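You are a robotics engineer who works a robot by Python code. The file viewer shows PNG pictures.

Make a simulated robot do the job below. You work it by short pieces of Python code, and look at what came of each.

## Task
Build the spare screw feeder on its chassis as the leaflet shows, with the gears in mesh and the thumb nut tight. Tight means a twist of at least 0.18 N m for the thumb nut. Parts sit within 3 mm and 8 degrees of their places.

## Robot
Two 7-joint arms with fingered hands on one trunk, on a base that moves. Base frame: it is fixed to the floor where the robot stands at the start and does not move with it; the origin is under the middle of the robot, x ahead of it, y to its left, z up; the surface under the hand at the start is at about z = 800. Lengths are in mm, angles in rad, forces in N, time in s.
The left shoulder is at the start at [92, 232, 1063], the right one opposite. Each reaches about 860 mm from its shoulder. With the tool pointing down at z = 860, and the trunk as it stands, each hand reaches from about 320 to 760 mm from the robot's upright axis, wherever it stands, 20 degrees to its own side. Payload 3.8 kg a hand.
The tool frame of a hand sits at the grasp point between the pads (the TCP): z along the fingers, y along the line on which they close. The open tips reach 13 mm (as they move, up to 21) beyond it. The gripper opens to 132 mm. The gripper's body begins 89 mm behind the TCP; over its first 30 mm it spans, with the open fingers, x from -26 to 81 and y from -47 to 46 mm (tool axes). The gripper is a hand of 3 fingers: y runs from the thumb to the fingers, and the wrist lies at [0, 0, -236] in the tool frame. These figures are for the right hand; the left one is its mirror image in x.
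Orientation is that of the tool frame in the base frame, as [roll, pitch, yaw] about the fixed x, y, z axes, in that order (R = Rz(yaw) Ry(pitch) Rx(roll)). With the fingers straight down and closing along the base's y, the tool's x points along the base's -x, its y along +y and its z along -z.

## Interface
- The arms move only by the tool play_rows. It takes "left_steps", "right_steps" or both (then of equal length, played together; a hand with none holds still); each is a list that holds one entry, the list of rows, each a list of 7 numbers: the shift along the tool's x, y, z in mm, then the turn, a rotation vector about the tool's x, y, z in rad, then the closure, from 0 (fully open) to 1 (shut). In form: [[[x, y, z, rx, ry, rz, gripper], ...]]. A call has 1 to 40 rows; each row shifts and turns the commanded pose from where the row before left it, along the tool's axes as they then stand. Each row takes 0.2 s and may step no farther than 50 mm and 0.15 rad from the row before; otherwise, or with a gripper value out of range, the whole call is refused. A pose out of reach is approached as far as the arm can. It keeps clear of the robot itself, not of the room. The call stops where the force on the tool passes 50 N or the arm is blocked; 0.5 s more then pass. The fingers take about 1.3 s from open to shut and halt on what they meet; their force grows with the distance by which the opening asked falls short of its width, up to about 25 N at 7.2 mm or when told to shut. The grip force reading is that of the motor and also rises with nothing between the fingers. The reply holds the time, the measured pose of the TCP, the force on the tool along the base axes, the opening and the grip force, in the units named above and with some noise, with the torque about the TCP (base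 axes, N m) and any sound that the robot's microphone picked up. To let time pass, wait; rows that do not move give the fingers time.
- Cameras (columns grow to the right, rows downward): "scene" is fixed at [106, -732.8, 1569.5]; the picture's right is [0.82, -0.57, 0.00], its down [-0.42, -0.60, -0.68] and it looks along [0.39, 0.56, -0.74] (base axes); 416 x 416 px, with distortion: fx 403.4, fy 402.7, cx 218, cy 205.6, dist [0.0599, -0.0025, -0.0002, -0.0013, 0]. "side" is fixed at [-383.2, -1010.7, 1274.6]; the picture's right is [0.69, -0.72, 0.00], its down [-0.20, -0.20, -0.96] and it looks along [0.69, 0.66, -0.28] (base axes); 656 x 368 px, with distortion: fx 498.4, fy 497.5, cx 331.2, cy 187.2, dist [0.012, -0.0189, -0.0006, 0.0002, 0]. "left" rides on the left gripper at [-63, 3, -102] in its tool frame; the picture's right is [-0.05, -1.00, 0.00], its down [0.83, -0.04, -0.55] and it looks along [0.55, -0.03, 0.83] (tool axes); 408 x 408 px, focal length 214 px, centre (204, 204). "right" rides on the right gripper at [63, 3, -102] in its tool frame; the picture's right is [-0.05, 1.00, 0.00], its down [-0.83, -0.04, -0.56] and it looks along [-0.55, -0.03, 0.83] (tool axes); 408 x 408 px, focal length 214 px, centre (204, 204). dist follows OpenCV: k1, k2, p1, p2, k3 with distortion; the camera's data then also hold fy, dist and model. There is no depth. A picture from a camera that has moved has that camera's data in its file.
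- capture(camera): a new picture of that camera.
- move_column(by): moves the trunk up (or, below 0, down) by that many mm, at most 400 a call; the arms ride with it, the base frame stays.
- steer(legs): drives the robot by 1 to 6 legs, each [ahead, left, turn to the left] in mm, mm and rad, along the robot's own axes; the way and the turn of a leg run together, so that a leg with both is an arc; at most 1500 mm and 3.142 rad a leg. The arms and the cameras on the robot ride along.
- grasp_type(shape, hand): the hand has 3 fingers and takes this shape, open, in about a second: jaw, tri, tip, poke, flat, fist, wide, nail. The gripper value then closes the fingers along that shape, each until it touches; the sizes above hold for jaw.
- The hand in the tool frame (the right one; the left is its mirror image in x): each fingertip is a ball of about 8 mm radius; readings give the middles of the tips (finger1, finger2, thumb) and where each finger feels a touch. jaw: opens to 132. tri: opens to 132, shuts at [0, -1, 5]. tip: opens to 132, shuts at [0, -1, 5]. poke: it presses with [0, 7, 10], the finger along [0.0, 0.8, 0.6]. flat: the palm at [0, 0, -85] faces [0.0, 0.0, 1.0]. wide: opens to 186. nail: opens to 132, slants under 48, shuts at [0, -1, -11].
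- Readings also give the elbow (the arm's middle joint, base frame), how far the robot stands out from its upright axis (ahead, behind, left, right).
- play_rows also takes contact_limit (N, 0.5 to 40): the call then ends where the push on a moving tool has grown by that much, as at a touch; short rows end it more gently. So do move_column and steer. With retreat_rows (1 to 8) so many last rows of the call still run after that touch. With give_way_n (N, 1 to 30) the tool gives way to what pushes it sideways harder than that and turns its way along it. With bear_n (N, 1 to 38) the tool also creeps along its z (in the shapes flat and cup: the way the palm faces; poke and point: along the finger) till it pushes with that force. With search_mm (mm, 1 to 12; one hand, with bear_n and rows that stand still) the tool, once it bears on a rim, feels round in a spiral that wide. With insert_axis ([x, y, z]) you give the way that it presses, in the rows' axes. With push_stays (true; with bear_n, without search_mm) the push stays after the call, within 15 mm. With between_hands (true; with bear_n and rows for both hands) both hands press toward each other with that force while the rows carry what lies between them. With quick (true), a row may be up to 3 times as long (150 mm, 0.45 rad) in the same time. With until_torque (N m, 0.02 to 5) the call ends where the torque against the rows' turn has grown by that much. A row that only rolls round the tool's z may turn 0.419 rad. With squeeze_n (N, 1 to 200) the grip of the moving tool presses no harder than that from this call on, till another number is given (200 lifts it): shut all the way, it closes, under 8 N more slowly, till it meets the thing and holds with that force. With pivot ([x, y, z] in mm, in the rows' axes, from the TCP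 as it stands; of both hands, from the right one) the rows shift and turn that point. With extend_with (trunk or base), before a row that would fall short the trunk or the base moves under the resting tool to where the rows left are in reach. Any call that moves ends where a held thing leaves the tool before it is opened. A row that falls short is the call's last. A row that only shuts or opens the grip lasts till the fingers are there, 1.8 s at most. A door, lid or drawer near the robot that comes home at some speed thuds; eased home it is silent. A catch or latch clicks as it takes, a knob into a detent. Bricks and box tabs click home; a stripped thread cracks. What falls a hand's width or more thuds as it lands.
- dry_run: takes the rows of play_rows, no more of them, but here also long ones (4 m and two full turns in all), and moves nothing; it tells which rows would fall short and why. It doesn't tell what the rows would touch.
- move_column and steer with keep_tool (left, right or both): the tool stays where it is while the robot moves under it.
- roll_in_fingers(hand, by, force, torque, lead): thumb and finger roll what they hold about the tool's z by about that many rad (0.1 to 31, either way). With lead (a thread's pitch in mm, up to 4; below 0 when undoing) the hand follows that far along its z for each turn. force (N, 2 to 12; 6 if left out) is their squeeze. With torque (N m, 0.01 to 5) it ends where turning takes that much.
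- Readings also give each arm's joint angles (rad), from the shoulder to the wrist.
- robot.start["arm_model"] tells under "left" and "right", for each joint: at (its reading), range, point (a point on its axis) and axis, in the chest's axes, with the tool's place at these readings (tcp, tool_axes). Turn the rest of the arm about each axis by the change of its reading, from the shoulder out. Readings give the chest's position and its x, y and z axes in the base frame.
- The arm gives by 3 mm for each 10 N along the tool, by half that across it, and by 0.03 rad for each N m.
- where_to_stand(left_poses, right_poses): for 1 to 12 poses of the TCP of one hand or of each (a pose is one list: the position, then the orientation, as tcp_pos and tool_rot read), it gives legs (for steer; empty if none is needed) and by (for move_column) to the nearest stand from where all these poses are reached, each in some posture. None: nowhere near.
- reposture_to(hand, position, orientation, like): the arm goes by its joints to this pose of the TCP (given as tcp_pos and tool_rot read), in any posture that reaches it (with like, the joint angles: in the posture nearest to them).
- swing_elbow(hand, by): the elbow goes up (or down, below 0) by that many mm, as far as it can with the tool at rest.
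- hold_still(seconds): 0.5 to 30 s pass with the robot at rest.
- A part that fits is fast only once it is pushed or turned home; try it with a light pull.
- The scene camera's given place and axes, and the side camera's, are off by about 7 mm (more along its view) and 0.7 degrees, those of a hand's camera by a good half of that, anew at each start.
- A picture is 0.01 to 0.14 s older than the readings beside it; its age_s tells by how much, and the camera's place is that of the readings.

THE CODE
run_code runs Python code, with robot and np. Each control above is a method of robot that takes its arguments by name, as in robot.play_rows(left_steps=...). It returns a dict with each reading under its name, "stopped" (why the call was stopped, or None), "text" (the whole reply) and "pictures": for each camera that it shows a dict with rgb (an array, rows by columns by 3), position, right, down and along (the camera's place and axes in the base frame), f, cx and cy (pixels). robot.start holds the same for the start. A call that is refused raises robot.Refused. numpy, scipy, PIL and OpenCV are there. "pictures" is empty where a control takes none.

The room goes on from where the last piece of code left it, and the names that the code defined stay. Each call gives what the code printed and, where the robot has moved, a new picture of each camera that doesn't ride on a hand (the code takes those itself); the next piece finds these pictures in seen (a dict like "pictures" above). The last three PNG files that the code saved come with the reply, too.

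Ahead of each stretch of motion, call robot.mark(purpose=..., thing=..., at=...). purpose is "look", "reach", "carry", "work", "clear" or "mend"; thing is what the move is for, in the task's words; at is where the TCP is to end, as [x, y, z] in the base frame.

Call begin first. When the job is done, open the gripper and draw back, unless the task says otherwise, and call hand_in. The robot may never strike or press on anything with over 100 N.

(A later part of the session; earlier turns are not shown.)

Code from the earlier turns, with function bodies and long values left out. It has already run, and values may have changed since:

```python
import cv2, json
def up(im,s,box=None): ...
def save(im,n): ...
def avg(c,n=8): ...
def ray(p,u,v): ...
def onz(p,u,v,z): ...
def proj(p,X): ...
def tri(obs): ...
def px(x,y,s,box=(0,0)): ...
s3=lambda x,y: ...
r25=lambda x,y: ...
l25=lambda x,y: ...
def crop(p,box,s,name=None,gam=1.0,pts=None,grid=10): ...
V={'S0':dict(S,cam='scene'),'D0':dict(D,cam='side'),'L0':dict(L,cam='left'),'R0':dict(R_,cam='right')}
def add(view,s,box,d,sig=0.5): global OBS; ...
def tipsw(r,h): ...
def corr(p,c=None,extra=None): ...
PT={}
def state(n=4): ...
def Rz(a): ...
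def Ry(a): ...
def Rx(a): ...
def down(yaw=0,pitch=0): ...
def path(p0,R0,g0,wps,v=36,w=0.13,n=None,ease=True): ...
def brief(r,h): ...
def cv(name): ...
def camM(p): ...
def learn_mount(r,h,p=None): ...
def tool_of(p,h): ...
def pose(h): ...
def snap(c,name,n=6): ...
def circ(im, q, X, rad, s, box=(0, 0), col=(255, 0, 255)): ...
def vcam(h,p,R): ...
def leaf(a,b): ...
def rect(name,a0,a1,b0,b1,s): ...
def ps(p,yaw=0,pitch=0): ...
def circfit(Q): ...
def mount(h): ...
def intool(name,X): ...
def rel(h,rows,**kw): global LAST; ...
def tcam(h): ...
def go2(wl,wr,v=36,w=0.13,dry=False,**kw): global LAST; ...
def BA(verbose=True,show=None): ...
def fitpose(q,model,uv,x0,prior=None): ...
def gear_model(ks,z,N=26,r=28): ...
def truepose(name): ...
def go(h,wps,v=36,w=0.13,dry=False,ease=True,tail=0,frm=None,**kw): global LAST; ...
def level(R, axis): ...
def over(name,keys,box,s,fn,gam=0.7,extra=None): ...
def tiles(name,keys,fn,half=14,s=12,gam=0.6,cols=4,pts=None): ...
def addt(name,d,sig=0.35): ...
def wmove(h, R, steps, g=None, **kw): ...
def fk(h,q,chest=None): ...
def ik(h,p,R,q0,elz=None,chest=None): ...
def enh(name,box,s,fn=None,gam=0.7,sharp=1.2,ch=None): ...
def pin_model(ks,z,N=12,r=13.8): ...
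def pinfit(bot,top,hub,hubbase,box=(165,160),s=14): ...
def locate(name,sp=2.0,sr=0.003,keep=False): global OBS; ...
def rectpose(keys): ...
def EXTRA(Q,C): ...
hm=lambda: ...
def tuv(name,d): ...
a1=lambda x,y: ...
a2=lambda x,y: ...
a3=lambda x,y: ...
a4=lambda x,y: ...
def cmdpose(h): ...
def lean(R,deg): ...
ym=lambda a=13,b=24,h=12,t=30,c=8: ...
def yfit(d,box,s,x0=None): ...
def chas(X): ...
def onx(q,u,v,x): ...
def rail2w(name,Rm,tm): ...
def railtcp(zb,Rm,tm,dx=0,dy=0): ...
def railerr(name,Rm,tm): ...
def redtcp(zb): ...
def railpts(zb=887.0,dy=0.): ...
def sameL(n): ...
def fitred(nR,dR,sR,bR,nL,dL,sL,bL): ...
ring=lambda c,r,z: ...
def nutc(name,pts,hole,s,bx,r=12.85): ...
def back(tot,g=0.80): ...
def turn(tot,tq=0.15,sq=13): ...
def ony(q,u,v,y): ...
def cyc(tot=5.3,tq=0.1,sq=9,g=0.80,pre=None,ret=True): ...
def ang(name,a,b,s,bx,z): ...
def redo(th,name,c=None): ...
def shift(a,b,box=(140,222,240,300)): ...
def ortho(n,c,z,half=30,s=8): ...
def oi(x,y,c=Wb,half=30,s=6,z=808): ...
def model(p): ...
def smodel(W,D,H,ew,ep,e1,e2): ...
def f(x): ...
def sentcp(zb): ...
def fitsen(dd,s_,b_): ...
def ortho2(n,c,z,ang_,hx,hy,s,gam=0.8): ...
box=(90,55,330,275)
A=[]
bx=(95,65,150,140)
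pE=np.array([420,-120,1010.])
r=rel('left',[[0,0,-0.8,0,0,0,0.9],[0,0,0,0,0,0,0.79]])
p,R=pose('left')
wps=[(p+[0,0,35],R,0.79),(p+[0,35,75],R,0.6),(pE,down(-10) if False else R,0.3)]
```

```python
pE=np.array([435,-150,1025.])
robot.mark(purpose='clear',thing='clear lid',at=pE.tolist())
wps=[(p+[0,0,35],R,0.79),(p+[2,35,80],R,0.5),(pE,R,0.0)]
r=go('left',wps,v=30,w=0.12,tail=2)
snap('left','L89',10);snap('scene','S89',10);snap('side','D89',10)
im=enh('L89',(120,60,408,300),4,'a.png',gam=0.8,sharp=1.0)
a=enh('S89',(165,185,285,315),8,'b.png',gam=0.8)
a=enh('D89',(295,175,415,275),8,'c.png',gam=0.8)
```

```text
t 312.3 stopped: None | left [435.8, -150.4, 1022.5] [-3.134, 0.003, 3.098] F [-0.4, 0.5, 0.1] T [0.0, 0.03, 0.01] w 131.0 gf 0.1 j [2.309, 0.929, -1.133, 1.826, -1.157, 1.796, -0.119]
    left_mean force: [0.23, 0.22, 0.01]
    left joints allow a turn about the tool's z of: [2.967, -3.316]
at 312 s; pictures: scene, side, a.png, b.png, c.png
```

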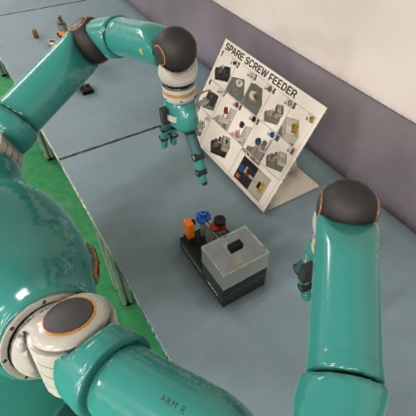

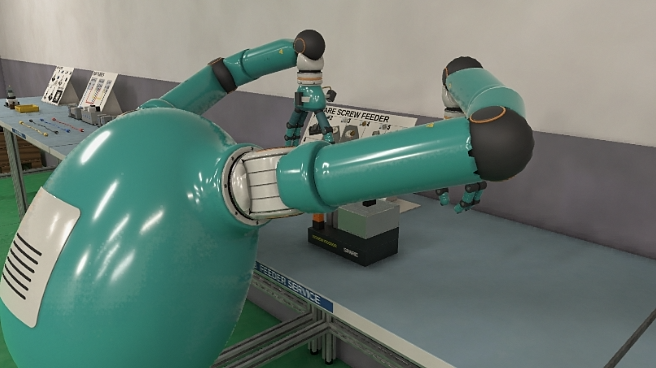

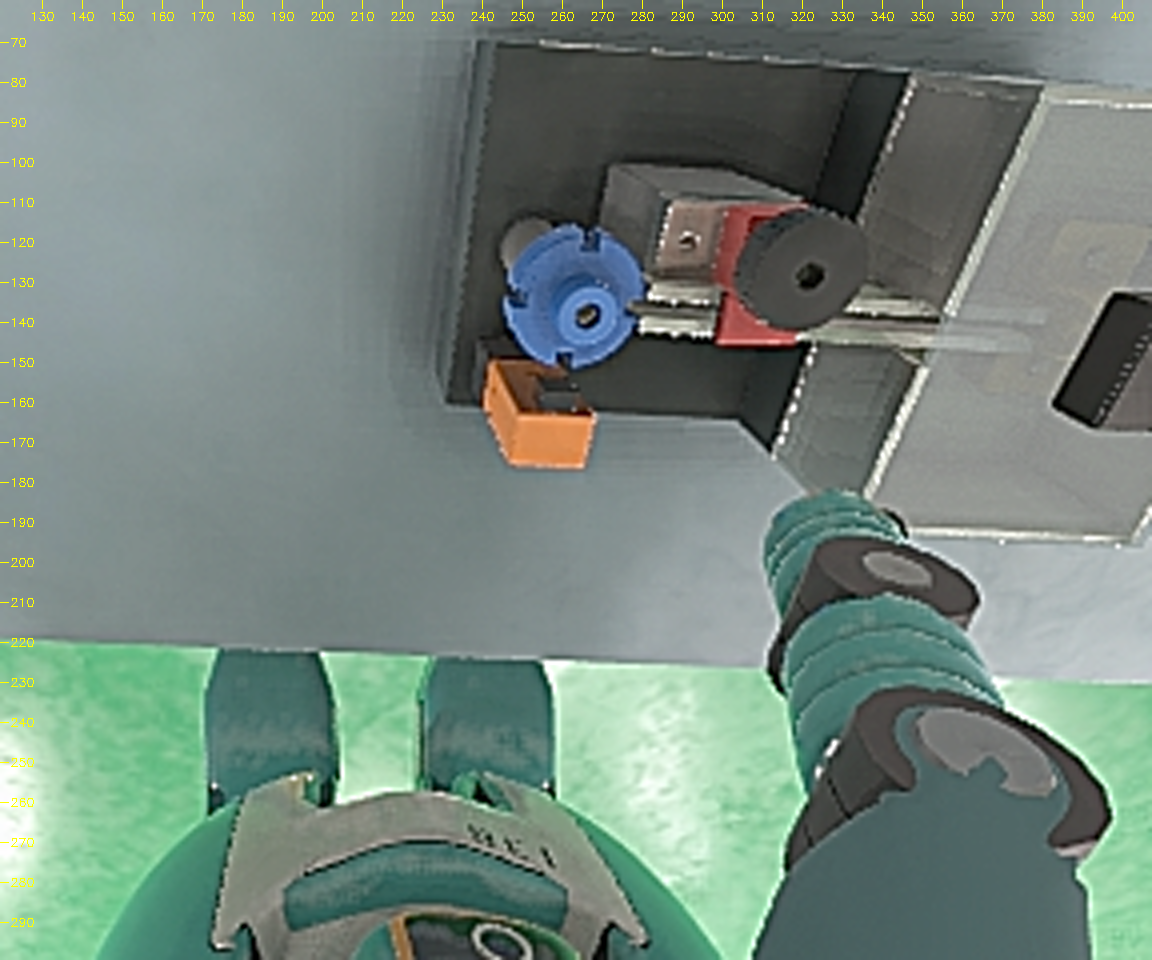

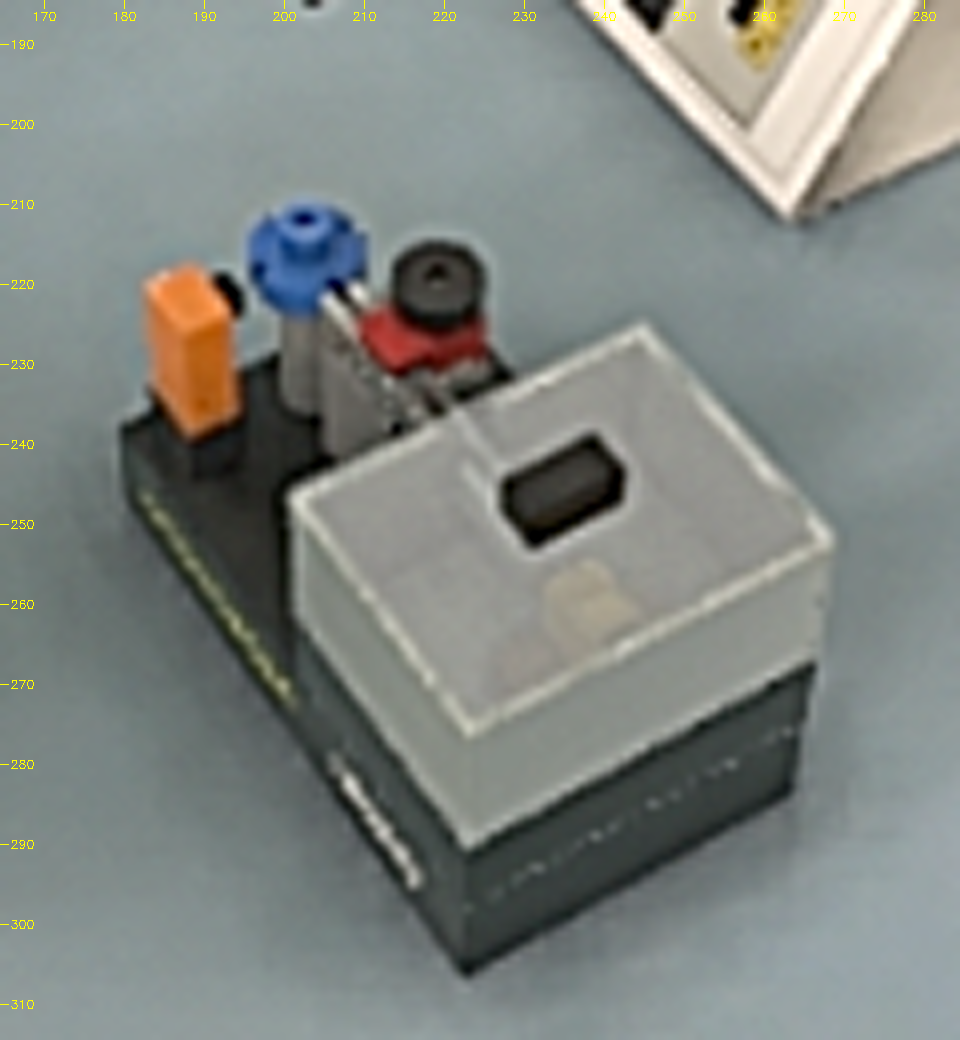

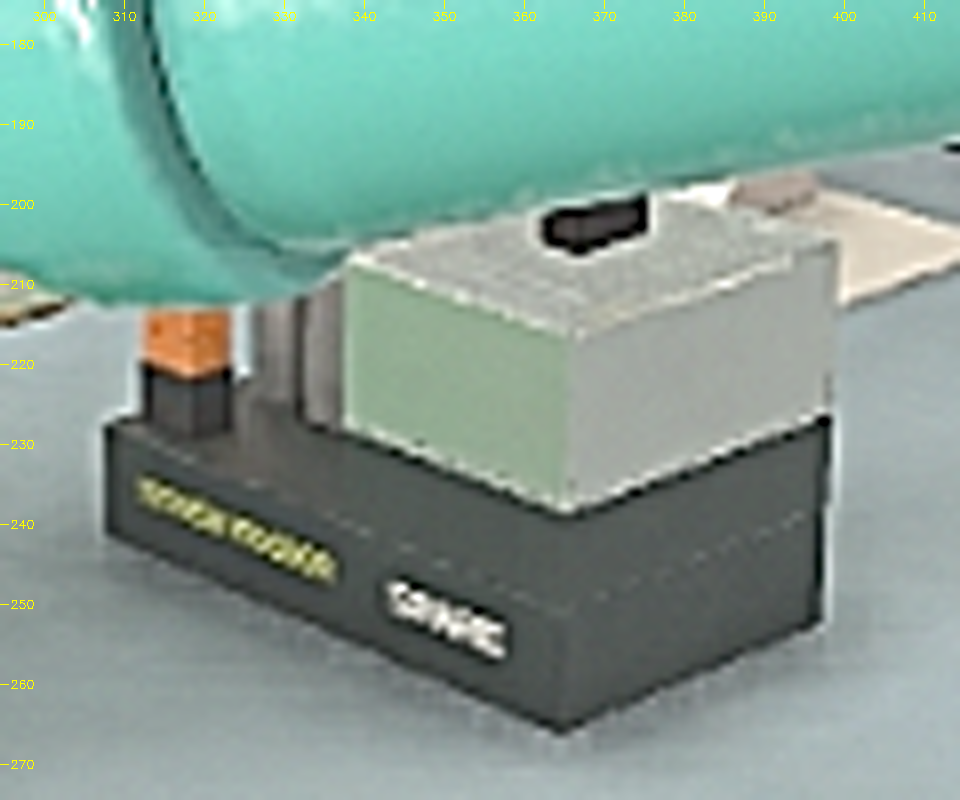

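```python
print(list(V.keys()))
import os
print(sorted(os.listdir('.'))[:100])
# rectify the leaflet from the best available views
def rect(name,W=1260,H=900):
    q=cv(name)
    BL,BR,TL_,TR=[PT[k] for k in('lBL','lBR','lTL','lTR')]
    u,v=np.meshgrid(np.linspace(0,1,W),np.linspace(0,1,H))
    X=TL_+u[...,None]*(TR-TL_)+v[...,None]*(BL-TL_)
    uv=proj(q,X.reshape(-1,3)).reshape(H,W,2).astype(np.float32)
    return cv2.remap(V[name]['rgb'],uv[...,0],uv[...,1],cv2.INTER_CUBIC)
sc=[]
for k in V:
    try:
        q=cv(k);C=np.array([PT[x] for x in('lBL','lBR','lTR','lTL')])
        d=(C-q['position'])@q['along']
        if (d<20).any(): continue
        uv=proj(q,C);sc.append((round(cv2.contourArea(uv.astype(np.float32))),k,uv.round().tolist()))
    except Exception as e: pass
for s in sorted(sc,reverse=True)[:8]:print(s)
save(rect('S89'),'a.png')
enh('L89',(0,0,408,408),2,'b.png')
```

```text
['S0', 'D0', 'L0', 'R0', 'L1', 'L2', 'L3', 'L4', 'L5', 'S1', 'D1', 'L6', 'L7', 'L8', 'L9', 'L10', 'L11', 'L12', 'L13', 'D2', 'L14', 'L15', 'L16', 'L17', 'L18', 'L19', 'R1', 'L20', 'R2', 'L21', 'L22', 'L23', 'L24', 'L25', 'R3', 'R4', 'R4b', 'R5', 'R6', 'R7', 'R8', 'R9', 'R10', 'R11', 'R12', 'R13', 'R14', 'R15', 'R16', 'D3', 'R17', 'R18', 'R19', 'R20', 'R21', 'R22', 'R23', 'L26', 'L27', 'S2', 'D4', 'L28', 'R24', 'L29', 'L30', 'L31', 'L32', 'L33', 'L34', 'L35', 'L36', 'L37', 'L38', 'R25', 'D5', 'R26', 'R27', 'R28', 'R29', 'L39', 'R30', 'L40', 'R31', 'L41', 'R32', 'L42', 'L43', 'R33', 'L44', 'R34', 'L45', 'R35', 'L46', 'R36', 'L47', 'R37', 'L48', 'R38', 'R39', 'D6', 'R40', 'L49', 'R41', 'L50', 'R42', 'L51', 'D7', 'S3', 'R43', 'L52', 'R44', 'L53', 'R45', 'L54', 'D8', 'S4', 'R46', 'L55', 'L56', 'L57', 'R47', 'R48', 'L58', 'R49', 'L59', 'R50', 'R51', 'L60', 'R52', 'L61', 'R53', 'L62', 'R54',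 'L63', 'R55', 'L64', 'R56', 'R57', 'L65', 'tmp', 'R58', 'L66', 'L67', 'S5', 'L68', 'L69', 'L70', 'L71', 'L72', 'D9', 'L73', 'L74', 'S6', 'L75', 'L76', 'L77', 'D10', 'L78', 'D11', 'L79', 'D12', 'L80', 'S7', 'L81', 'L82', 'L83', 'L84', 'L85', 'S85', 'D85', 'L86', 'S86', 'D86', 'R86', 'L87', 'L88', 'L89', 'S89', 'D89']
['.link', '.mark', '.new', '.shown', 'a.png', 'b.png', 'c.png', 'now.json', 'pics', 'printed.txt']
(712803, 'L33', [[574.0, 339.0], [151.0, 374.0], [140.0, 1126.0], [1382.0, 1423.0]])
(707341, 'L32', [[574.0, 338.0], [151.0, 373.0], [140.0, 1124.0], [1377.0, 1416.0]])
(705482, 'R45', [[766.0, 61.0], [293.0, 227.0], [467.0, 601.0], [2610.0, 758.0]])
(699402, 'R46', [[767.0, 59.0], [294.0, 226.0], [467.0, 595.0], [2611.0, 747.0]])
(672405, 'R43', [[758.0, 62.0], [291.0, 227.0], [464.0, 597.0], [2524.0, 734.0]])
(535404, 'L34', [[553.0, 325.0], [154.0, 360.0], [146.0, 1016.0], [1199.0, 1218.0]])
(520785, 'L29', [[524.0, 359.0], [133.0, 379.0], [82.0, 1097.0], [1040.0, 1221.0]])
(477184, 'L31', [[518.0, 353.0], [134.0, 373.0], [86.0, 1057.0], [1002.0, 1169.0]])
at 312 s; pictures: a.png, b.png
```

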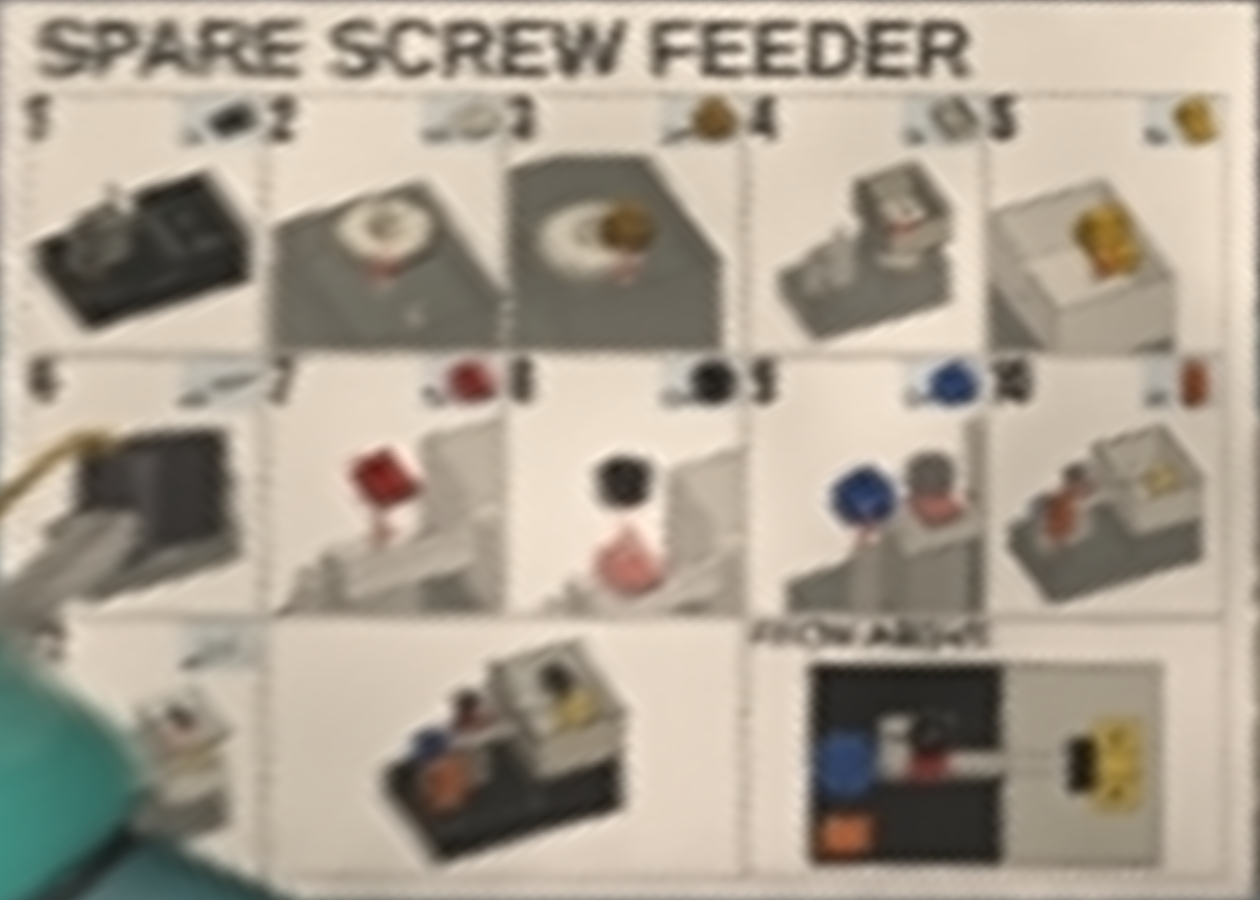

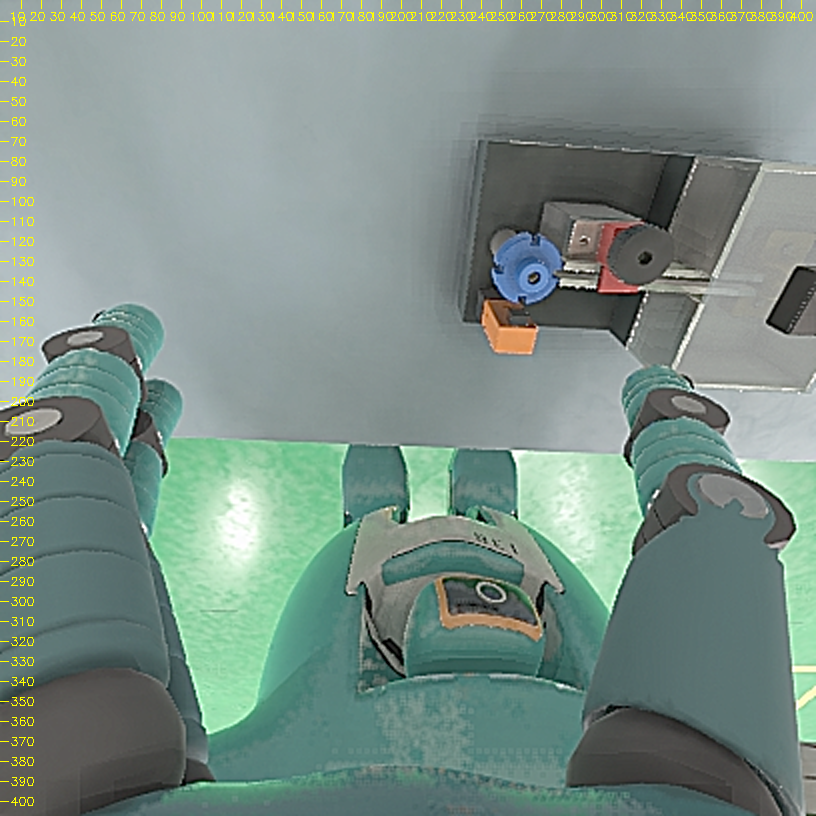

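Request:
hand_in()

```text
Handed in.
```

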